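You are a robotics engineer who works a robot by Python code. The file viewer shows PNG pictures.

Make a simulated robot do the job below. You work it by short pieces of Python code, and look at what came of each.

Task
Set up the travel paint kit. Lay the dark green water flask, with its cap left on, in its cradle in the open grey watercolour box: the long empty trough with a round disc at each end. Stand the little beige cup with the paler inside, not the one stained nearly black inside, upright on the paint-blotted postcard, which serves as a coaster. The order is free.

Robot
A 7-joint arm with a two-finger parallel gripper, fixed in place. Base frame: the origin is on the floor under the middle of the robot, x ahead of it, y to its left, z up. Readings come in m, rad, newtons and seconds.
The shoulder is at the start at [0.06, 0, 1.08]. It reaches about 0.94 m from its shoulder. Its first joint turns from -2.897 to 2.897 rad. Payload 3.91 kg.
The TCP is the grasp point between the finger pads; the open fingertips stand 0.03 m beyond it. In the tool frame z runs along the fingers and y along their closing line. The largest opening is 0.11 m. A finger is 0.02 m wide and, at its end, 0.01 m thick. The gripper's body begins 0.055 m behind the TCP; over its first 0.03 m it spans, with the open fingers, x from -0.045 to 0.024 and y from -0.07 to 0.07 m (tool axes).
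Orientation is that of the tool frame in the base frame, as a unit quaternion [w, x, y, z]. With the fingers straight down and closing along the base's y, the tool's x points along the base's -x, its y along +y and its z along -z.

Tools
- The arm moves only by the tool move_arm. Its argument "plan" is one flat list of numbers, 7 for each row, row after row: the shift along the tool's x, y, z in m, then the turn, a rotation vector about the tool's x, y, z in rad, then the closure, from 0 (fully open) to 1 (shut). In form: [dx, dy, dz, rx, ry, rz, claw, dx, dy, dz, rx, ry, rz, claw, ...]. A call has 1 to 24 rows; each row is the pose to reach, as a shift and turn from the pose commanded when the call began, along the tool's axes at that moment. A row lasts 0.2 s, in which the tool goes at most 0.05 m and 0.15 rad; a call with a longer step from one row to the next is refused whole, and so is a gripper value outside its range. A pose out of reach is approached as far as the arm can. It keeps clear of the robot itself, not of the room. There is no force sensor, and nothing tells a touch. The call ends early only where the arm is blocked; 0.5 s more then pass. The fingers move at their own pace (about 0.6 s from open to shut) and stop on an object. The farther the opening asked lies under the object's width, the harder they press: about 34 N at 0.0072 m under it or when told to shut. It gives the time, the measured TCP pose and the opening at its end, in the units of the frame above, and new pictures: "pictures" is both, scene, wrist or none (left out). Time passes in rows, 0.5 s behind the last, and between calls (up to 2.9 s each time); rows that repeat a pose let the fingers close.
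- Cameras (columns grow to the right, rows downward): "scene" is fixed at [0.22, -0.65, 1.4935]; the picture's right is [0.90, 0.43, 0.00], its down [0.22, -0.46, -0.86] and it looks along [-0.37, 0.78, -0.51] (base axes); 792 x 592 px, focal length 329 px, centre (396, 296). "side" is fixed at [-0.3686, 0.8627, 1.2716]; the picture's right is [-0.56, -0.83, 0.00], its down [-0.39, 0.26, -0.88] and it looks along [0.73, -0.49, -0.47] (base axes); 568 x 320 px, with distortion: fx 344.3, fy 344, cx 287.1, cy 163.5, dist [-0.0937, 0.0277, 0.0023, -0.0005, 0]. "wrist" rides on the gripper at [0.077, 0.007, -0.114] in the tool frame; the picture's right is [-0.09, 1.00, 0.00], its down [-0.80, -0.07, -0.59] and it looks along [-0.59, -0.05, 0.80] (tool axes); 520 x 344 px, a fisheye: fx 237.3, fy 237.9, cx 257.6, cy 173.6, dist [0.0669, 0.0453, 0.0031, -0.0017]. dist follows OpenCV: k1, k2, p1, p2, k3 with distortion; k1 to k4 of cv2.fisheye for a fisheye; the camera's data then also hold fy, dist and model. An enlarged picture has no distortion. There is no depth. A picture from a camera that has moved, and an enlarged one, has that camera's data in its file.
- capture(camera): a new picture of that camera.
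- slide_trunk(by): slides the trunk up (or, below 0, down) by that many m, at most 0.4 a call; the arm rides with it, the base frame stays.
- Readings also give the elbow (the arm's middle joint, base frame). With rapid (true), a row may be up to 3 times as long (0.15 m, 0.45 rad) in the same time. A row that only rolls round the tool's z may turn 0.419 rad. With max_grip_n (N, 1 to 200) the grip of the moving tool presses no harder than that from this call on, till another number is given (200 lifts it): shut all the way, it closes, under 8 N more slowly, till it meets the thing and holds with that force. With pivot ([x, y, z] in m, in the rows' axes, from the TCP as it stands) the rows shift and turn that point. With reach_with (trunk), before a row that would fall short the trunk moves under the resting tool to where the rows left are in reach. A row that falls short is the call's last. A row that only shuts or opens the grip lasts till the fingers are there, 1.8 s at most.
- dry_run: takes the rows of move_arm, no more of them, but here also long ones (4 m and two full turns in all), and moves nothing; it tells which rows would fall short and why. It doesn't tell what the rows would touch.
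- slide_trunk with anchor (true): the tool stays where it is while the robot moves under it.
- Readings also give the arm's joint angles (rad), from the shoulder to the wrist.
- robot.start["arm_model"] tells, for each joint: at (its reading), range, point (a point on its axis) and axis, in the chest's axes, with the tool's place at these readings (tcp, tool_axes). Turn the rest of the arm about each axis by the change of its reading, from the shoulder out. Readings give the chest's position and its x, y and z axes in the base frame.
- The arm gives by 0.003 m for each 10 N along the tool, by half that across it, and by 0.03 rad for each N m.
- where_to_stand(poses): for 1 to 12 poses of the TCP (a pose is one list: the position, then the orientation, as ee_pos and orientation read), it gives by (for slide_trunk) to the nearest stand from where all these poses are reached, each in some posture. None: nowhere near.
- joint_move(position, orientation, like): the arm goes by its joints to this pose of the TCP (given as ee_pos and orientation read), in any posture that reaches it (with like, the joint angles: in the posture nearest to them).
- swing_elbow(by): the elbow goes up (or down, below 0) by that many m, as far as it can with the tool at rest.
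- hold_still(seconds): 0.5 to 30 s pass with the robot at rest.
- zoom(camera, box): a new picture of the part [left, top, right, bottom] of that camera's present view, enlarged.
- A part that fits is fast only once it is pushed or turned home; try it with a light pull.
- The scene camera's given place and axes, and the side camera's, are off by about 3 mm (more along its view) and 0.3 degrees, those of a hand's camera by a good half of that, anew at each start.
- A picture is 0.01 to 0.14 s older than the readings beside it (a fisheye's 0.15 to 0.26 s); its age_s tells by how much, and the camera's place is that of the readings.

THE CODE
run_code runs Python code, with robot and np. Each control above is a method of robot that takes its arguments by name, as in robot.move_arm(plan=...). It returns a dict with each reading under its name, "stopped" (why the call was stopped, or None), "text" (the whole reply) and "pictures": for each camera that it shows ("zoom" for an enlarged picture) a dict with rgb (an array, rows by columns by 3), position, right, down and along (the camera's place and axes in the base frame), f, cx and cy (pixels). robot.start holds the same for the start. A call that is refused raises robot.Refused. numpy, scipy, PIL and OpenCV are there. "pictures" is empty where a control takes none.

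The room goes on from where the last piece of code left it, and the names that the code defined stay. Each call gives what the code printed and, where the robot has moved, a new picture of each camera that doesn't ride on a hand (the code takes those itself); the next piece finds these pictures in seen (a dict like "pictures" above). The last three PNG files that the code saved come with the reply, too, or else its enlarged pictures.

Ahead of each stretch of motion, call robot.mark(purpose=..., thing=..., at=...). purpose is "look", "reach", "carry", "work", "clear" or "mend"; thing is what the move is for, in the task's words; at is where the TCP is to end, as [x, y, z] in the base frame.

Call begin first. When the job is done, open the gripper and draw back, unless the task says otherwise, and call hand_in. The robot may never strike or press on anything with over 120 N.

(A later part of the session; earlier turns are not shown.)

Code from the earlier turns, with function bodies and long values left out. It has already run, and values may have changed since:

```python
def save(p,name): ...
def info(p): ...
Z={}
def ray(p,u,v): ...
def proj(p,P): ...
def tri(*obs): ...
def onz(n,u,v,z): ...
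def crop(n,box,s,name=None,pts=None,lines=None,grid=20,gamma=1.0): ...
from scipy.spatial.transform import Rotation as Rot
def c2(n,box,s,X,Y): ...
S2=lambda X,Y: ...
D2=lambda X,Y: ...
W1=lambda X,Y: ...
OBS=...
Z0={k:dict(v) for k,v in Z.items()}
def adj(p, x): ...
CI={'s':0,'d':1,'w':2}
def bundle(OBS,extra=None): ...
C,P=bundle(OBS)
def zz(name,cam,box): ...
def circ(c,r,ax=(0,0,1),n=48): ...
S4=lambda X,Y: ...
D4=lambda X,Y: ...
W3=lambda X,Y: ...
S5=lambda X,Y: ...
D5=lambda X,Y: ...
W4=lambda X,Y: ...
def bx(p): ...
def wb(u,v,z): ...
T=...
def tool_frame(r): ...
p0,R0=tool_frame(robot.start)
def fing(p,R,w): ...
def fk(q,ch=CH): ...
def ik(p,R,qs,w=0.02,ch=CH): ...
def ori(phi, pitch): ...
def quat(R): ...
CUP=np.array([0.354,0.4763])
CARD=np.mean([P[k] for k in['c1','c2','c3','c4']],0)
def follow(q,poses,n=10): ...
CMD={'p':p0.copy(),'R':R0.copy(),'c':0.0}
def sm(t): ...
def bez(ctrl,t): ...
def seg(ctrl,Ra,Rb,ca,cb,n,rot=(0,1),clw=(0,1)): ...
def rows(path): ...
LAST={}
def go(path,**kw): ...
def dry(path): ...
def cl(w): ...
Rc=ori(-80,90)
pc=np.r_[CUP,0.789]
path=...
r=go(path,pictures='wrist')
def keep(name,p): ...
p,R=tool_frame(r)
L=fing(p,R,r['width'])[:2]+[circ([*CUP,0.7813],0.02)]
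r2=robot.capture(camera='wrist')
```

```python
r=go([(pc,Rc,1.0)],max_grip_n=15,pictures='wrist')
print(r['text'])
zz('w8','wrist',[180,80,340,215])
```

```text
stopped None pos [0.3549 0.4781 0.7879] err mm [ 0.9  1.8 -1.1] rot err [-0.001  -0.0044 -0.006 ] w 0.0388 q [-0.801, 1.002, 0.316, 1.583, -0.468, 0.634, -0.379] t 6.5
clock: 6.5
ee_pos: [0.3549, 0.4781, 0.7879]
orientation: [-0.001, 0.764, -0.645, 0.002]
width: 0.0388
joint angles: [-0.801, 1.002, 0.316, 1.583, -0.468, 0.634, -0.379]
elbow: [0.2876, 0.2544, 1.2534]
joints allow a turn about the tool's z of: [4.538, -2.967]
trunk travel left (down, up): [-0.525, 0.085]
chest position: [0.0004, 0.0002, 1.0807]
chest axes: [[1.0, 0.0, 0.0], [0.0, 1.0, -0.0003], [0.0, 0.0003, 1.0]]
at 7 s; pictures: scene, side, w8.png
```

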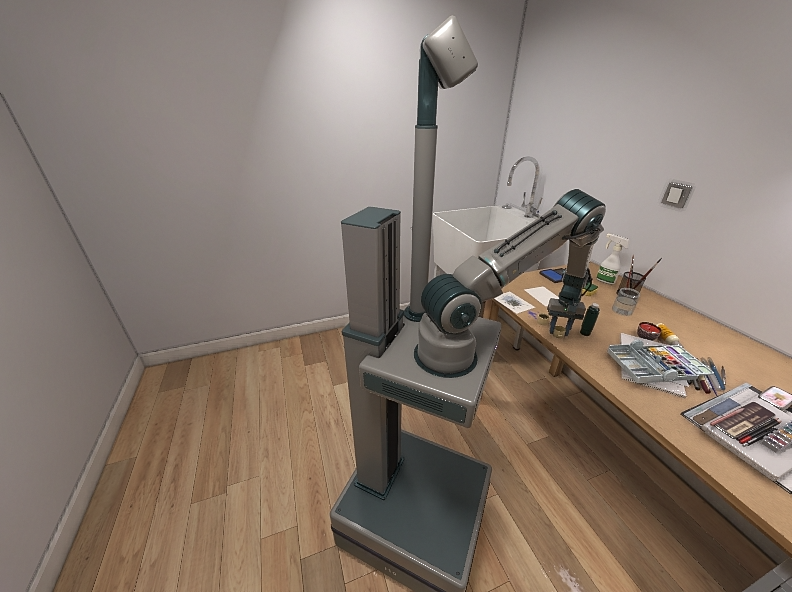

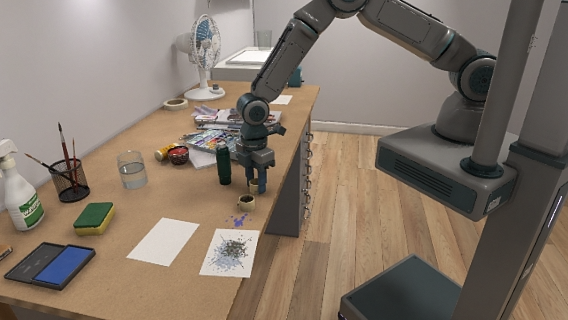

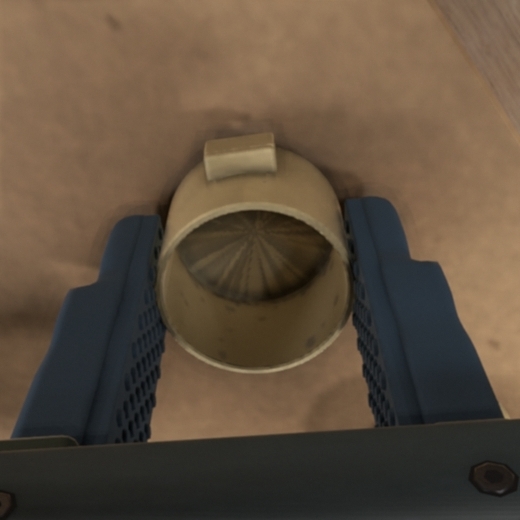

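```python
Rk=ori(-55,90);pk=np.r_[CARD[:2]+[0.001,0.001],0.7893]
path=seg([pc,pc+[0,0,0.13],pc+[-0.02,0.02,0.09],pk+[0,0,0.10],pk+[0,0,0.05],pk],Rc,Rk,1,1,18,rot=(0.25,0.8))
for p,R,c in path: print(p.round(3),round(float(np.linalg.norm(p[:2]-P['dcup'][:2])),3))
print(rows(path)[1])
assert all(p[2]>0.835 for p,R,c in path if np.linalg.norm(p[:2]-P['dcup'][:2])<0.075)
robot.mark(purpose='carry',thing='little beige cup with the paler inside',at=[float(a) for a in pk])
r=go(path)
zz('w9','wrist',[130,30,390,215]);zz('d9','side',[180,190,290,290]);zz('s9','scene',[480,260,570,330])
```

```text
[0.354 0.476 0.795] 0.085
[0.354 0.477 0.809] 0.085
[0.352 0.478 0.829] 0.083
[0.349 0.481 0.848] 0.078
[0.341 0.488 0.864] 0.068
[0.328 0.501 0.875] 0.05
[0.309 0.519 0.88 ] 0.023
[0.284 0.542 0.88 ] 0.012
[0.257 0.567 0.877] 0.048
[0.231 0.591 0.869] 0.084
[0.208 0.612 0.859] 0.115
[0.191 0.628 0.847] 0.138
[0.181 0.638 0.833] 0.152
[0.175 0.643 0.82 ] 0.159
[0.173 0.645 0.808] 0.162
[0.173 0.645 0.798] 0.163
[0.173 0.645 0.792] 0.163
[0.173 0.645 0.789] 0.163
[0.037 0.066]
stopped None pos [0.1736 0.6449 0.7879] err mm [ 1.1 -0.2 -1.4] rot err [ 0.0036  0.0026 -0.0032] w 0.039 q [-1.176, 1.215, 0.435, 1.115, -0.52, 0.909, -0.506] t 10.4
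at 10 s; pictures: scene, side, w9.png, d9.png, s9.png
```

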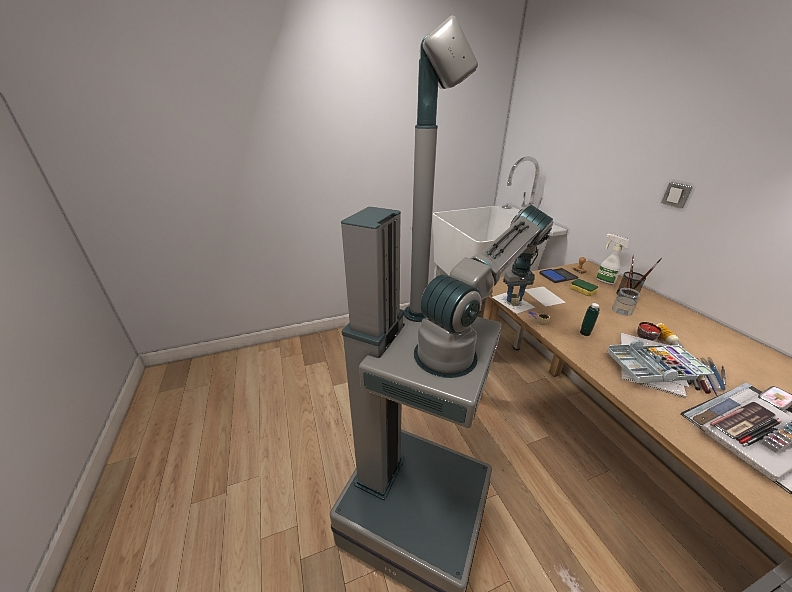

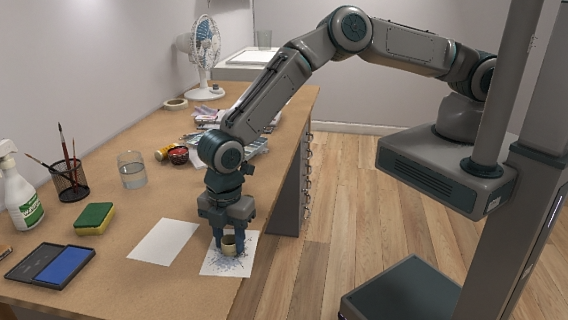

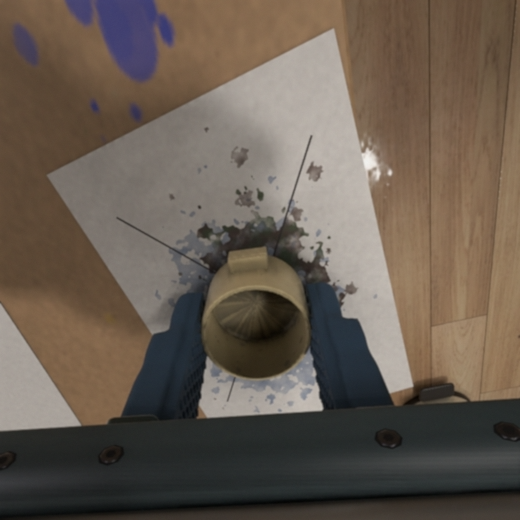

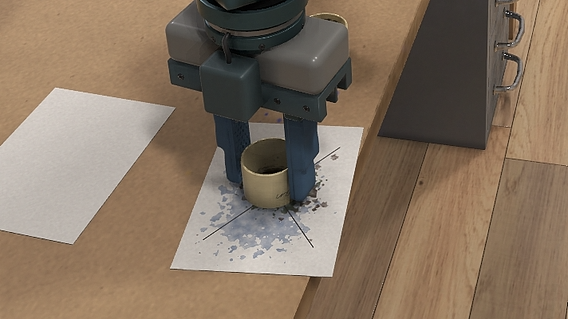

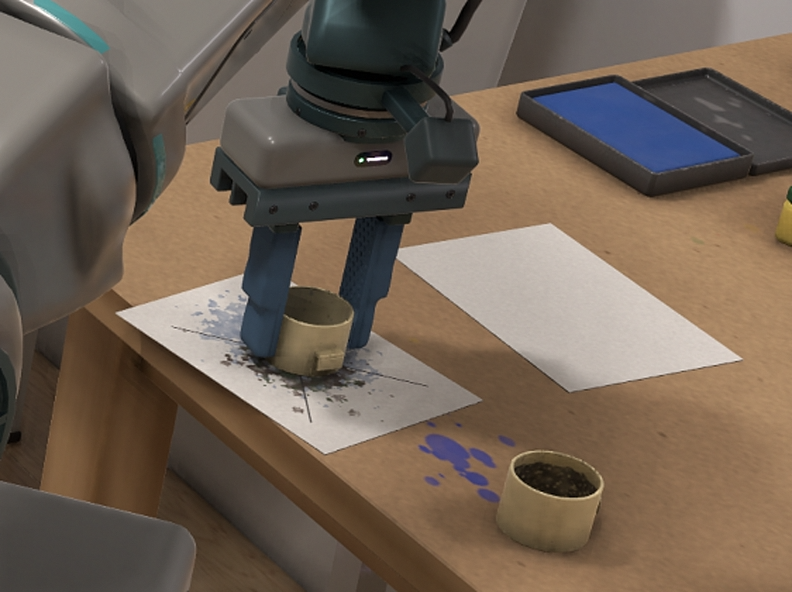

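```python
RD={'w7':(np.array([0.3544,0.4755,0.7859]),np.mean([[0.3544,0.4755,0.7859],[0.3549,0.4781,0.7879],pc,pc],0)),
    'w9':(np.array(r['ee_pos']),np.mean([r['ee_pos'],pk,pk],0))}
for n,(a,b) in RD.items():
    if 'fixed' not in Z0[n]:
        Z0[n]=dict(Z0[n]);Z0[n]['position']=np.array(Z0[n]['position'])+b-a;Z0[n]['fixed']=1
OBS2={k:list(v) for k,v in OBS.items()}
OBS2['cap']=[S4(537,184),D4(349,149),W3(748,762)]
OBS2['cup']=[c2('s6',(300,200),2.5,506,423),c2('d6',(150,0),3,482,252),c2('w5',(0,0),2,528,523),('w7',256.5,283)]
OBS2['c1']+=[('w9',47,175),('s9',482,400)]
OBS2['c2']+=[('w9',335,28),('s9',324,454),('d9',364,127)]
OBS2['c3']+=[('s9',116,313),('d9',332,276)]
OBS2['c4']+=[('d9',170,268)]
OBS2['l1']=[('w9',117,218),('s9',428,385)]
OBS2['l2']=[('w9',312,135),('s9',311,422),('d9',340,147)]
OBS2['l3']=[('w9',228,402),('d9',204,240)]
OBS2['l4']=[('s9',172,327),('d9',313,247)]
C_old=C.copy();P_old=P
C,P=bundle(OBS2)
print(C.round(4))
for k in OBS2: print(k,P[k].round(4),(1000*(P[k]-P_old[k])).round(1) if k in P_old else '',tri(*OBS2[k])[1])
Rk_m=tool_frame(r)[1]
L=fing(RD['w9'][1],Rk_m,r['width'])[:2]
crop('s9',(180,180,480,420),3.5,lines=L,grid=50)
crop('d9',(170,60,370,240),5,lines=L,grid=50)
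crop('w9',(120,220,400,440),3.5,lines=L,grid=50)
```

```text
[[-0.0022  0.001  -0.0033  0.0007  0.0063  0.0024]
 [-0.0034 -0.0012 -0.0046 -0.0006  0.0066  0.0031]
 [-0.0009 -0.0002  0.0013  0.0031 -0.0022  0.0014]]
A [0.6389 0.3368 0.7872] [ 0.9 -2.5 -2.4] [0.2, 0.4, 0.5]
B [0.567  0.4645 0.7873] [ 1.4 -1.7 -2.6] [0.1, 0.1]
LA [0.5793 0.3037 0.7878] [ 0.6 -2.4 -2.3] [0.2, 0.3, 0.3]
LB [0.5082 0.4304 0.7878] [ 1.2 -1.6 -2.5] [0.3, 0.4, 0.3]
PA [0.7447 0.3991 0.7773] [ 1.4 -2.5 -2.7] [0.3, 0.3]
pegA [0.613  0.3482 0.7805] [ 0.9 -2.3 -2.5] [0.1, 0.1, 0.0]
pegB [0.5634 0.4366 0.7802] [ 1.3 -1.8 -2.6] [0.2, 0.2, 0.3]
clipP [0.6444 0.4236 0.7944] [ 1.4 -2.1 -2.6] [0.3, 0.3]
clipL [0.6098 0.404  0.7945] [ 1.2 -2.1 -2.5] [0.2, 0.2, 0.3]
cap [0.4463 0.5295 0.8753] [ 2.2 -0.6 -1.6] [0.1, 0.1, 0.1]
cup [0.3544 0.4754 0.7785] [ 0.8 -1.2 -2.6] [0.6, 0.2, 0.1, 0.7]
dcup [0.2973 0.5388 0.7782] [ 1.  -0.2 -2.6] [0.5, 0.4, 0.3]
c1 [0.2626 0.6412 0.7494] [ 1.7  1.6 -3.2] [0.7, 0.3, 0.5, 0.4, 0.1]
c2 [0.1987 0.5592 0.7494] [ 0.6  0.9 -3.2] [0.6, 0.3, 0.8, 0.5, 1.0, 0.7]
c3 [0.0822 0.6496 0.7494] [ 0.3  1.5 -3.3] [0.9, 0.3, 0.5, 0.2]
c4 [0.1469 0.7325 0.7493] [ 1.7  2.2 -3.2] [0.2, 0.2, 0.3]
w1 [0.3787 0.737  0.7494] [ 2.4  1.  -3.2] [0.7, 0.7]
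w2 [0.3014 0.6675 0.7495] [ 1.5  0.8 -3.2] [0.3, 0.2, 0.4]
w3 [0.2032 0.7771 0.7495] [ 2.1  2.2 -3.3] [0.5, 0.5]
w4 [0.2806 0.8469 0.7494] [ 2.6  2.4 -3.3] [0.0, 0.0]
l1 [0.2366 0.6431 0.7501]  [0.0, 0.0]
l2 [0.1888 0.585  0.7493]  [0.5, 0.3, 0.3]
l3 [0.1582 0.7046 0.7488]  [0.1, 0.1]
l4 [0.111  0.6478 0.7492]  [0.2, 0.2]
at 10 s; pictures: s9_c.png, d9_c.png, w9_c.png
```

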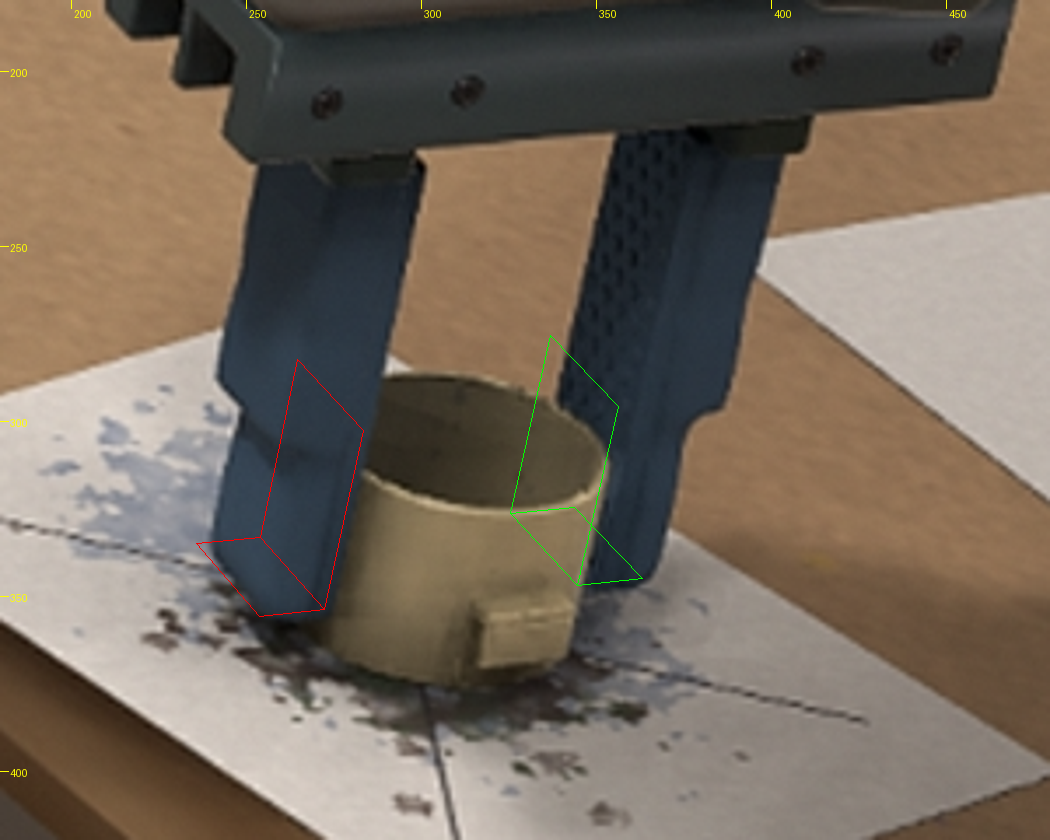

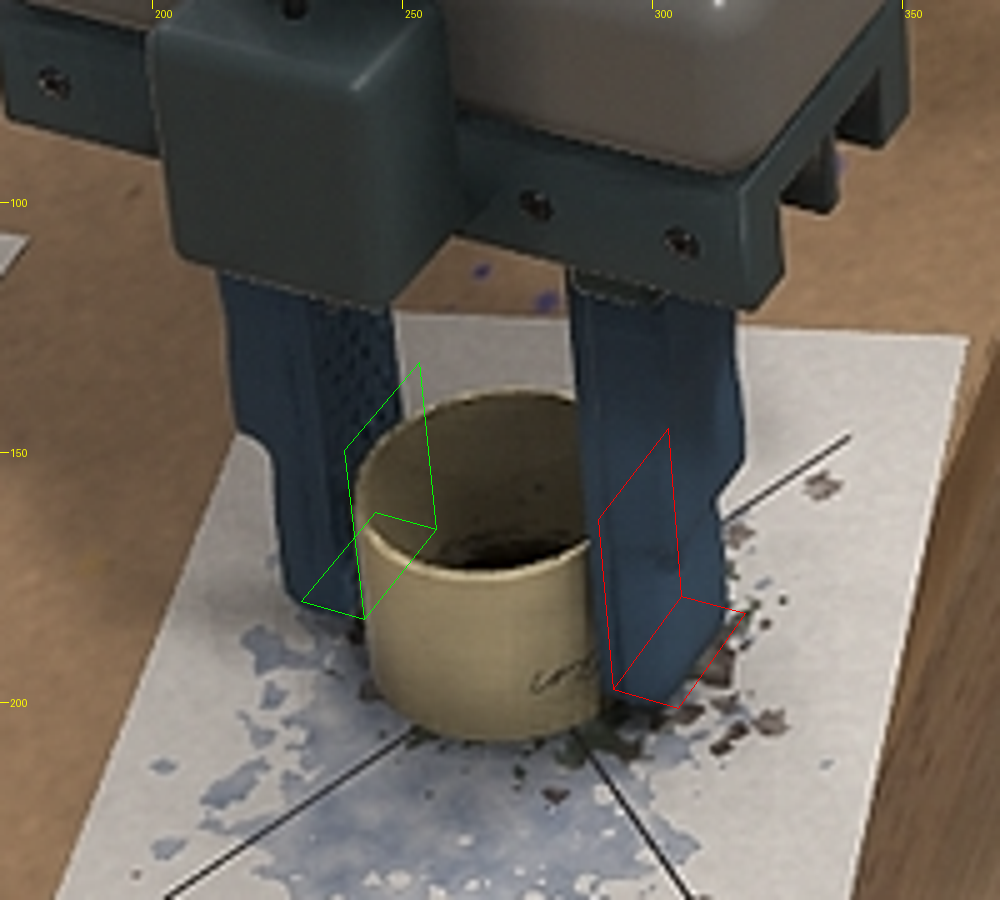

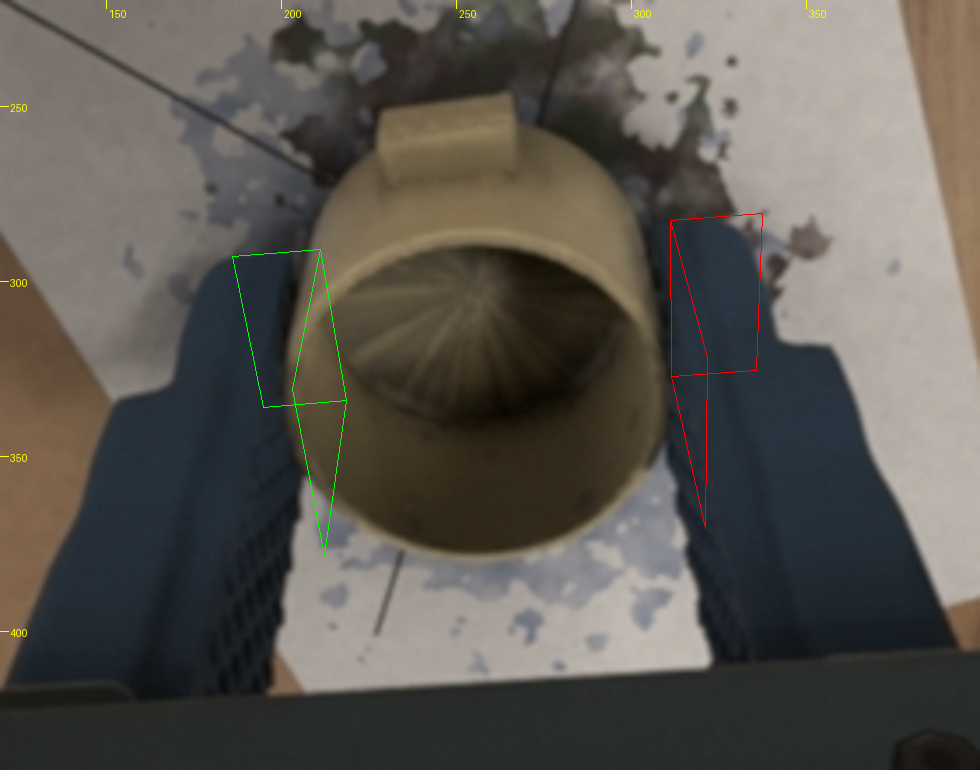

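```python
TZ=0.7498;F=P['cap'][:2].copy()
U=P['B']-P['A']+P['LB']-P['LA'];U[2]=0;U/=np.linalg.norm(U);V=np.array([U[1],-U[0],0])
O=np.mean([tri(*T[k])[0] for k in T if k[:2] in('L ','P ') and 'base' not in k],0);O[2]=0
print(O,np.degrees(np.arctan2(U[1],U[0])))
for k,o in T.items():
    p_,e=tri(*o);print(k,bx(p_),e)
L=[circ(wb(0.068,0,0.783),0.021,U),circ(wb(-0.068,0,0.783),0.021,U),circ(wb(-0.077,0,0.783),0.021,U)]
crop('s5',(0,0,792,592),1.6,grid=50,lines=L)
crop('d5',(0,0,568,319),2.2,grid=50,lines=L)
AL=8;E=0.007
Rg=ori(10,AL);pg=np.r_[F,TZ+0.0838]-(0.03-E)*Rg[:,2]
pu=pk+[0,0,0.055]
path1=[(pk,Rk,cl(0.07))]+seg([pk,pu],Rk,Rk,cl(0.07),cl(0.07),1)[:0]
path2=seg([pk,pk+[0,0,0.16],pk+[0.03,-0.03,0.16],pg-0.14*Rg[:,2]+[0,0,0.03],pg-0.08*Rg[:,2],pg],Rk,Rg,cl(0.07),cl(0.07),24,rot=(0.13,0.92))
print(rows(path2)[1])
# clearance of the hand's outline to the cups, flask and table
def handpts(w):
    A=[(x,y,z) for x in(-.045,.024) for y in(-.07,0,.07) for z in(-.055,-.1)]
    A+=[(x,s*(w/2+t),z) for x in(-.01,.01) for s in(1,-1) for t in(0,.014) for z in(.03,0,-.03)]
    A+=[(x,y,-.205) for x in(-.06,.06) for y in(-.06,.06)]+[(.1,.007,-.114)]
    return np.array(A)
def dcyl(Q,c,r,top): return np.hypot(np.maximum(np.linalg.norm(Q[:,:2]-c,axis=1)-r,0),np.maximum(Q[:,2]-top,0)).min()
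for p_,R_,c_ in path2:
    Q=p_+handpts(0.07)@R_.T
    print(p_.round(3),'min z',Q[:,2].min().round(3),'cup',dcyl(Q,pk[:2],.026,.779).round(3),'dark',dcyl(Q,P['dcup'][:2],.026,.779).round(3),'flask',dcyl(Q,F,.02,.876).round(3))
dry(path2)
```

```text
[0.62705   0.4141125 0.       ] 119.3357769415458
L outA [ -7.  -21.6 794. ] [0.4, 0.4, 0.2]
L outB [  6.7 -21.6 794.2] [0.2, 0.4, 0.2]
L inA [ -7.2 -17.6 794.3] [0.2, 0.2, 0.0]
L inB [  6.9 -17.3 794.1] [0.2, 0.3, 0.0]
P outA [ -6.5  21.8 794.7] [0.2, 0.2]
P outB [  7.   21.3 794.3] [0.1, 0.1, 0.1]
P inA [ -6.9  17.3 793.9] [0.2, 0.2, 0.4]
P inB [  6.9  17.7 793.5] [0.4, 0.5, 0.6]
P baseA [ -7.   20.9 772.6] [0.3, 0.2, 0.4]
P baseB [  6.7  21.1 772.4] [0.3, 0.3, 0.4]
ribAtop [-32.2  18.8 769.7] [0.4, 0.3, 0.4]
ribAlow [-32.9  10.8 762.8] [0.3, 0.3]
ribBtop [ 32.4  19.4 768.7] [0.2, 0.2]
blue [-59.6   8.2 764. ] [0.1, 0.1]
A [-73.3 -27.4 787.2] [0.3, 0.5, 0.6]
B [ 73.7 -27.7 787.3] [0.2, 0.2]
[0.025 0.139]
[0.173 0.645 0.793] min z 0.763 cup 0.01 dark 0.123 flask 0.207
[0.173 0.645 0.804] min z 0.774 cup 0.01 dark 0.123 flask 0.208
[0.173 0.644 0.821] min z 0.791 cup 0.016 dark 0.122 flask 0.212
[0.174 0.643 0.84 ] min z 0.81 cup 0.032 dark 0.124 flask 0.218
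[0.177 0.641 0.86 ] min z 0.829 cup 0.051 dark 0.128 flask 0.226
[0.181 0.636 0.879] min z 0.846 cup 0.068 dark 0.132 flask 0.23
[0.187 0.63  0.894] min z 0.86 cup 0.082 dark 0.136 flask 0.225
[0.195 0.621 0.906] min z 0.869 cup 0.093 dark 0.137 flask 0.214
[0.206 0.609 0.912] min z 0.874 cup 0.102 dark 0.129 flask 0.2
[0.219 0.596 0.914] min z 0.874 cup 0.112 dark 0.119 flask 0.184
[0.235 0.581 0.911] min z 0.871 cup 0.124 dark 0.106 flask 0.166
[0.253 0.566 0.905] min z 0.865 cup 0.138 dark 0.091 flask 0.146
[0.272 0.552 0.897] min z 0.858 cup 0.136 dark 0.081 flask 0.125
[0.291 0.54  0.887] min z 0.851 cup 0.13 dark 0.074 flask 0.104
[0.311 0.531 0.877] min z 0.844 cup 0.12 dark 0.071 flask 0.084
[0.33  0.524 0.867] min z 0.837 cup 0.113 dark 0.074 flask 0.066
[0.349 0.521 0.859] min z 0.829 cup 0.103 dark 0.058 flask 0.051
[0.366 0.519 0.852] min z 0.819 cup 0.098 dark 0.046 flask 0.037
[0.382 0.52  0.846] min z 0.811 cup 0.086 dark 0.037 flask 0.026
[0.396 0.521 0.842] min z 0.806 cup 0.081 dark 0.035 flask 0.019
[0.407 0.523 0.84 ] min z 0.803 cup 0.08 dark 0.032 flask 0.016
[0.416 0.524 0.838] min z 0.801 cup 0.081 dark 0.03 flask 0.015
[0.422 0.525 0.837] min z 0.8 cup 0.081 dark 0.03 flask 0.015
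[0.424 0.526 0.837] min z 0.8 cup 0.081 dark 0.03 flask 0.015
max step [0.025 0.139]
every row is in reach
at 10 s; pictures: scene, side, s5_c.png, d5_c.png
```

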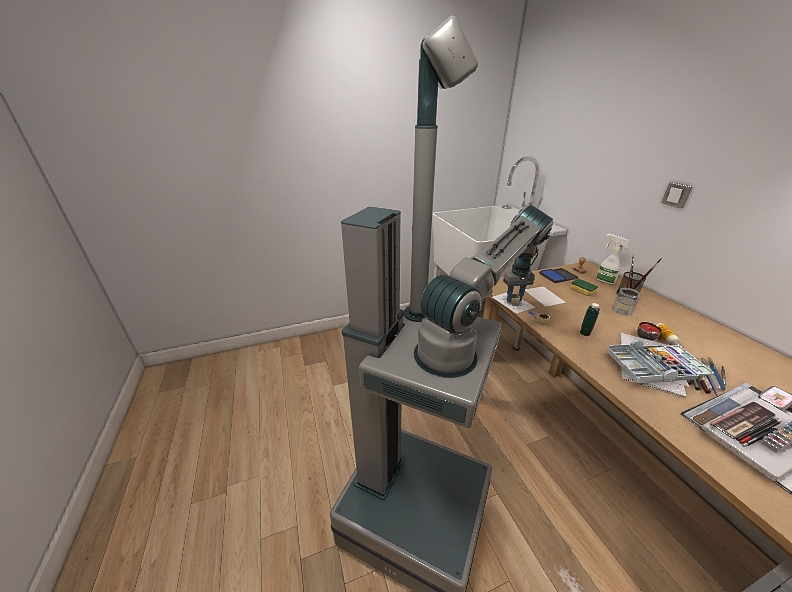

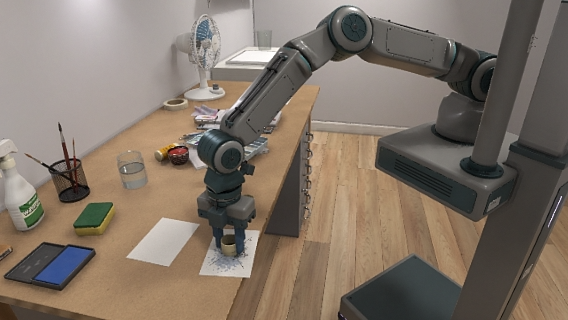

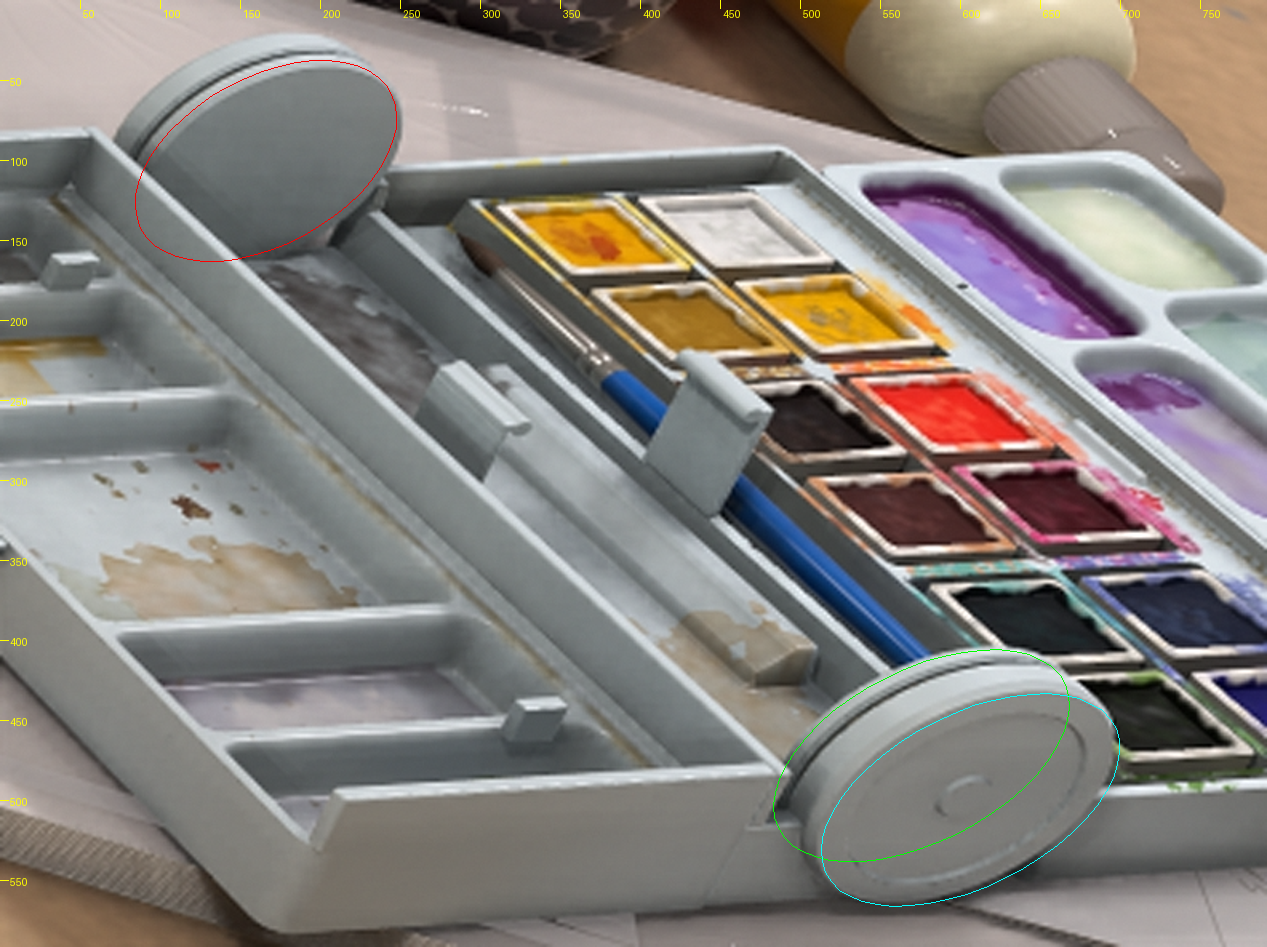

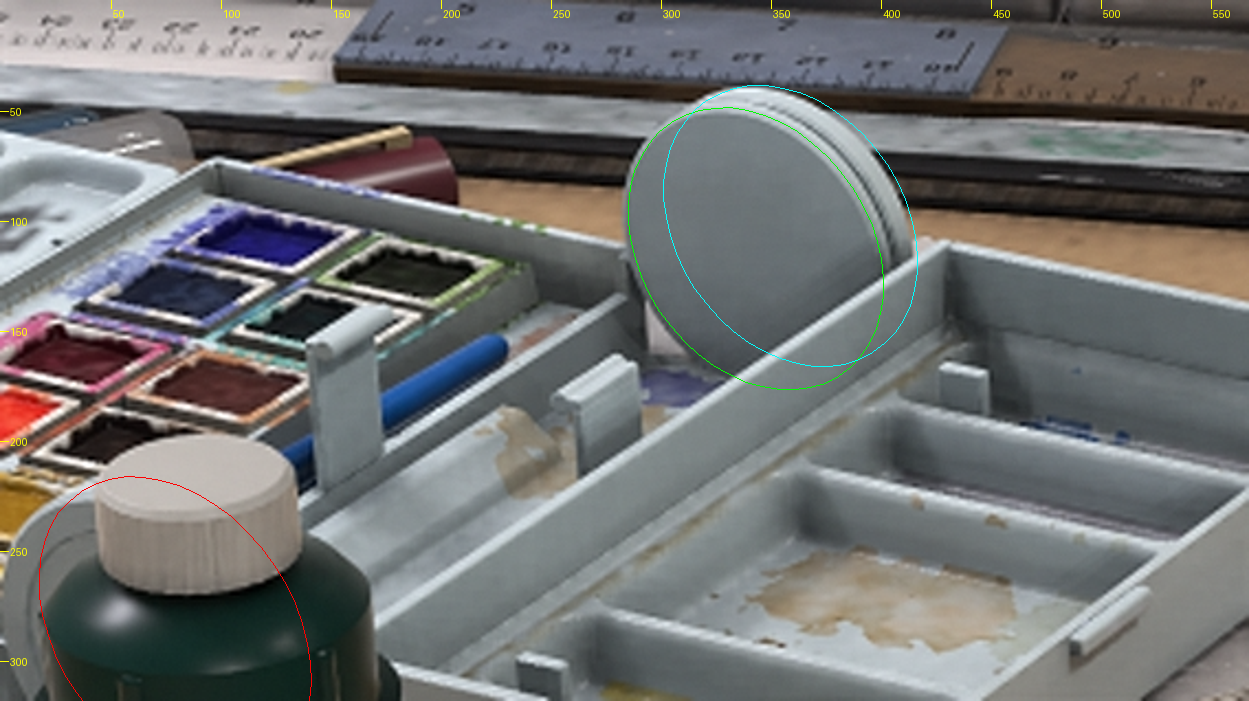

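```python
pu=pk+[0.001,-0.001,0.05]
robot.mark(purpose='clear',thing='little beige cup with the paler inside',at=[float(a) for a in pu])
r=go([(pk,Rk,cl(0.07))]+seg([pk,pu],Rk,Rk,cl(0.07),cl(0.07),4),max_grip_n=200)
path2=seg([pu,pu+[0.005,-0.005,0.08],pk+[0.05,-0.05,0.14],pg-0.14*Rg[:,2]+[0,0,0.03],pg-0.08*Rg[:,2],pg],Rk,Rg,cl(0.07),cl(0.07),22,rot=(0.0,0.9))
print(rows(path2)[1])
mn=[]
for p_,R_,c_ in path2:
    Q=p_+handpts(0.07)@R_.T
    mn.append([dcyl(Q,pk[:2],.026,.779),dcyl(Q,P['dcup'][:2],.026,.779),dcyl(Q,F,.02,.876)])
print(np.min(mn,0));assert np.min(mn)>0.012 and r['stopped'] is None
robot.mark(purpose='reach',thing='dark green water flask',at=[float(a) for a in pg])
r=go(path2)
zz('w10','wrist',[150,20,370,220]);zz('d10','side',[185,120,285,200]);zz('s10','scene',[545,280,625,345])
pm,Rm=tool_frame(r)
L=fing(pg,Rm,r['width'])[:2]+[circ([*F,TZ+h],rr) for h,rr in[(0.027,.0195),(0.098,.0195),(0.1255,.0105)]]
crop('w10',(0,0,520,520),2,grid=50,lines=L,gamma=.7)
crop('d10',(100,0,468,319),3,grid=50,lines=L,gamma=.7)
crop('s10',(100,0,792,592),1.6,grid=50,lines=L,gamma=.7)
```

```text
stopped None pos [0.1744 0.644  0.8382] err mm [ 0.9 -0.1 -1.1] rot err [ 0.      0.     -0.0005] w 0.0701 q [-1.164, 1.127, 0.454, 1.145, -0.499, 0.972, -0.513] t 12.0
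[0.025 0.133]
[0.03373973 0.02997256 0.01499635]
stopped None pos [0.4246 0.528  0.8366] err mm [ 0.7  2.5 -0.2] rot err [ 0.0047 -0.     -0.006 ] w 0.0701 q [-1.475, 1.232, -0.305, 1.606, -1.82, 1.061, -0.22] t 16.8
at 17 s; pictures: scene, side, w10_c.png, d10_c.png, s10_c.png
```

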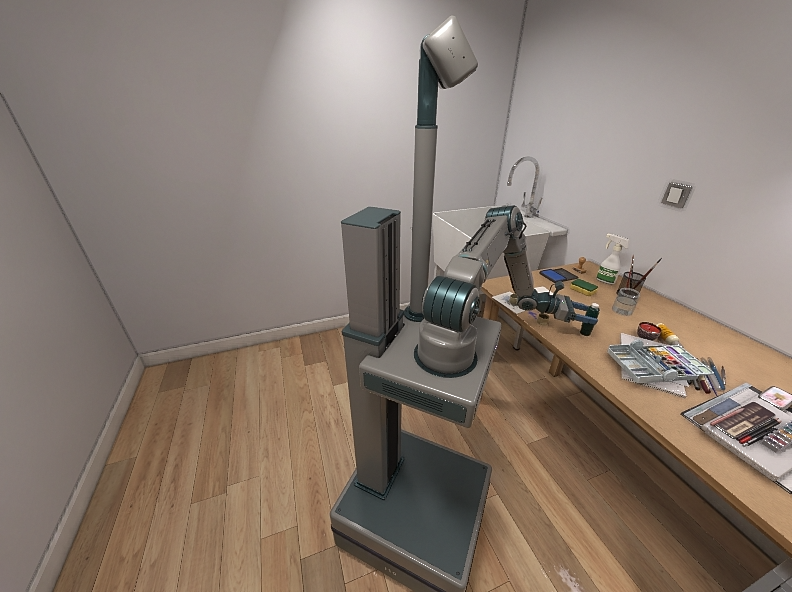

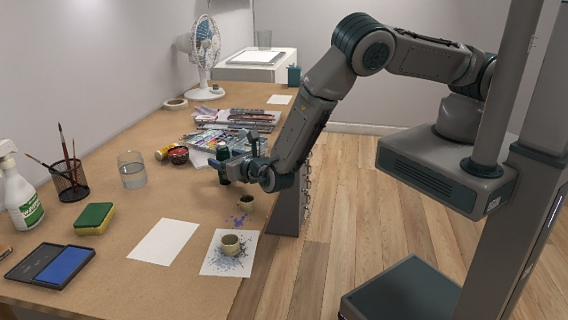

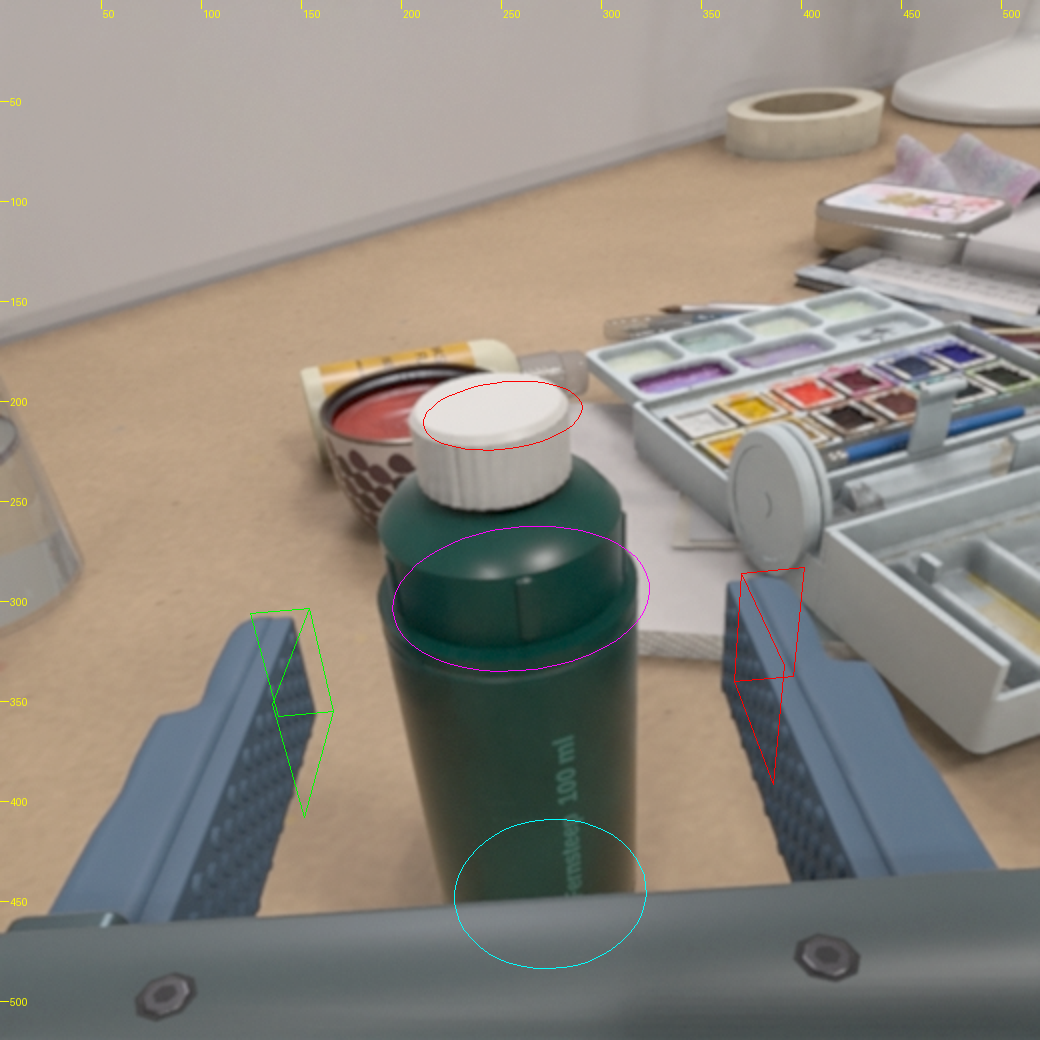

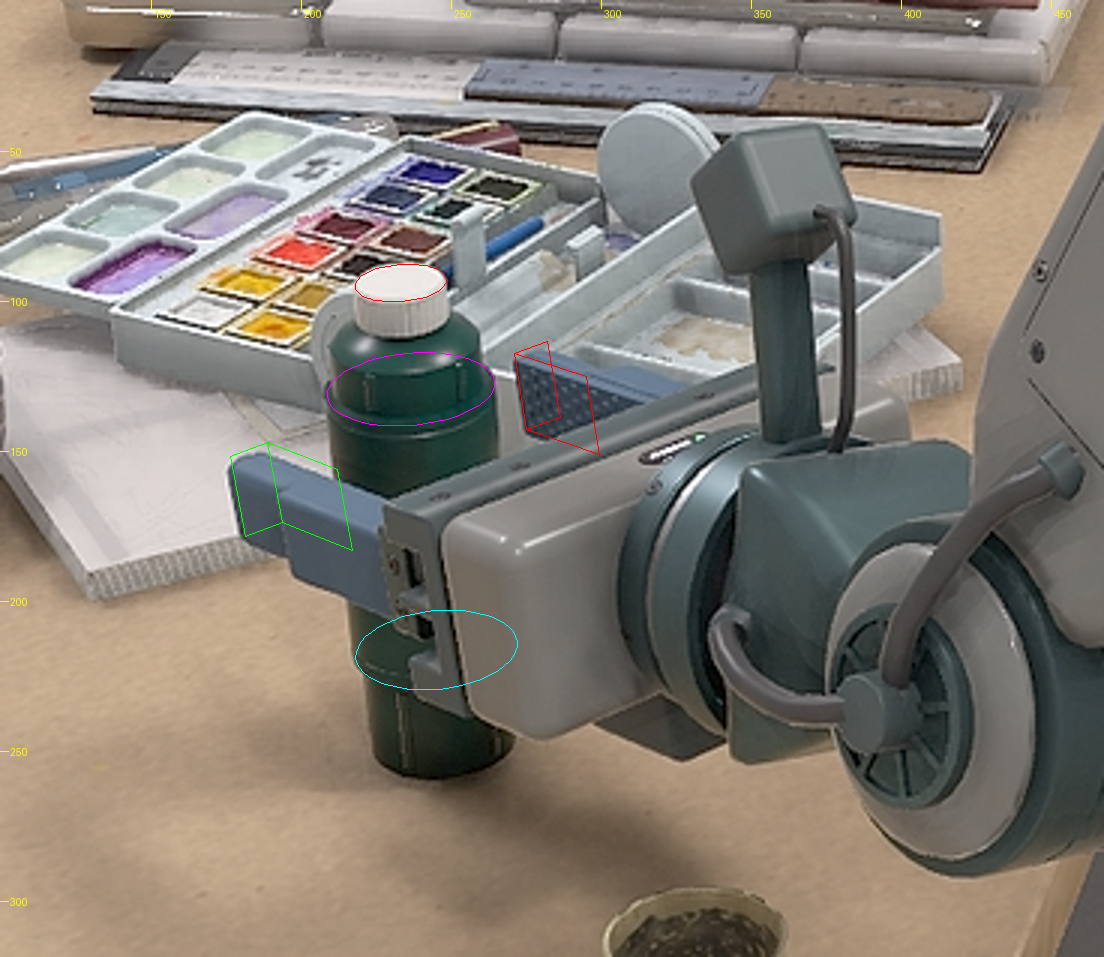

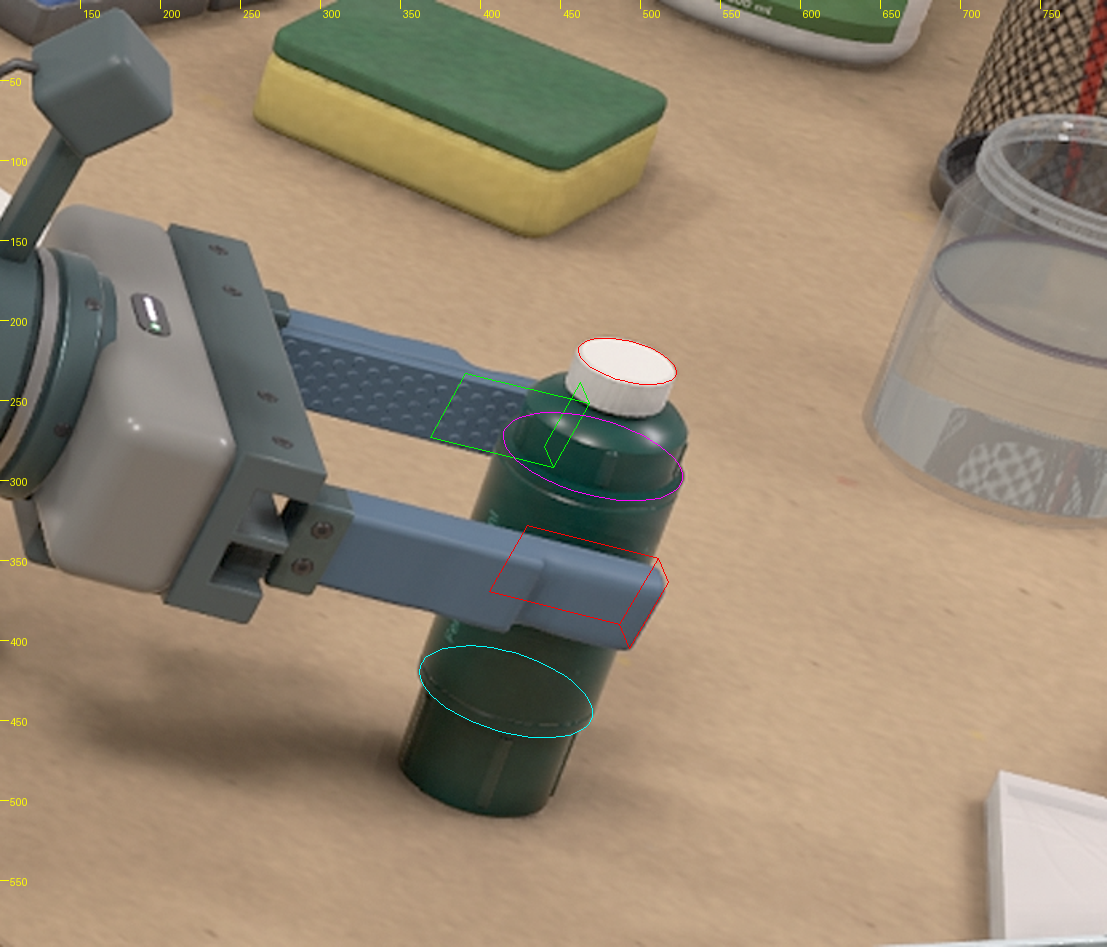

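```python
r=go([(pg,Rg,1.0)])
zz('w11','wrist',[150,20,370,220]);zz('d11','side',[185,120,285,200]);zz('s11','scene',[545,280,625,345])
pm,Rm=tool_frame(r)
L=fing(pg,Rm,r['width'])[:2]+[circ([*F,TZ+h],rr) for h,rr in[(0.027,.0195),(0.098,.0195),(0.1255,.0105)]]
crop('w11',(0,0,520,520),2,grid=50,gamma=.7)
crop('d11',(100,0,468,319),3,grid=50,lines=L,gamma=.7)
crop('s11',(200,150,600,540),2.6,grid=50,lines=L,gamma=.7)
```

```text
stopped None pos [0.4241 0.5283 0.8364] err mm [ 0.2  2.8 -0.4] rot err [ 0.0032 -0.0002 -0.0073] w 0.0384 q [-1.475, 1.234, -0.305, 1.604, -1.82, 1.061, -0.222] t 17.7
at 18 s; pictures: scene, side, w11_c.png, d11_c.png, s11_c.png
```

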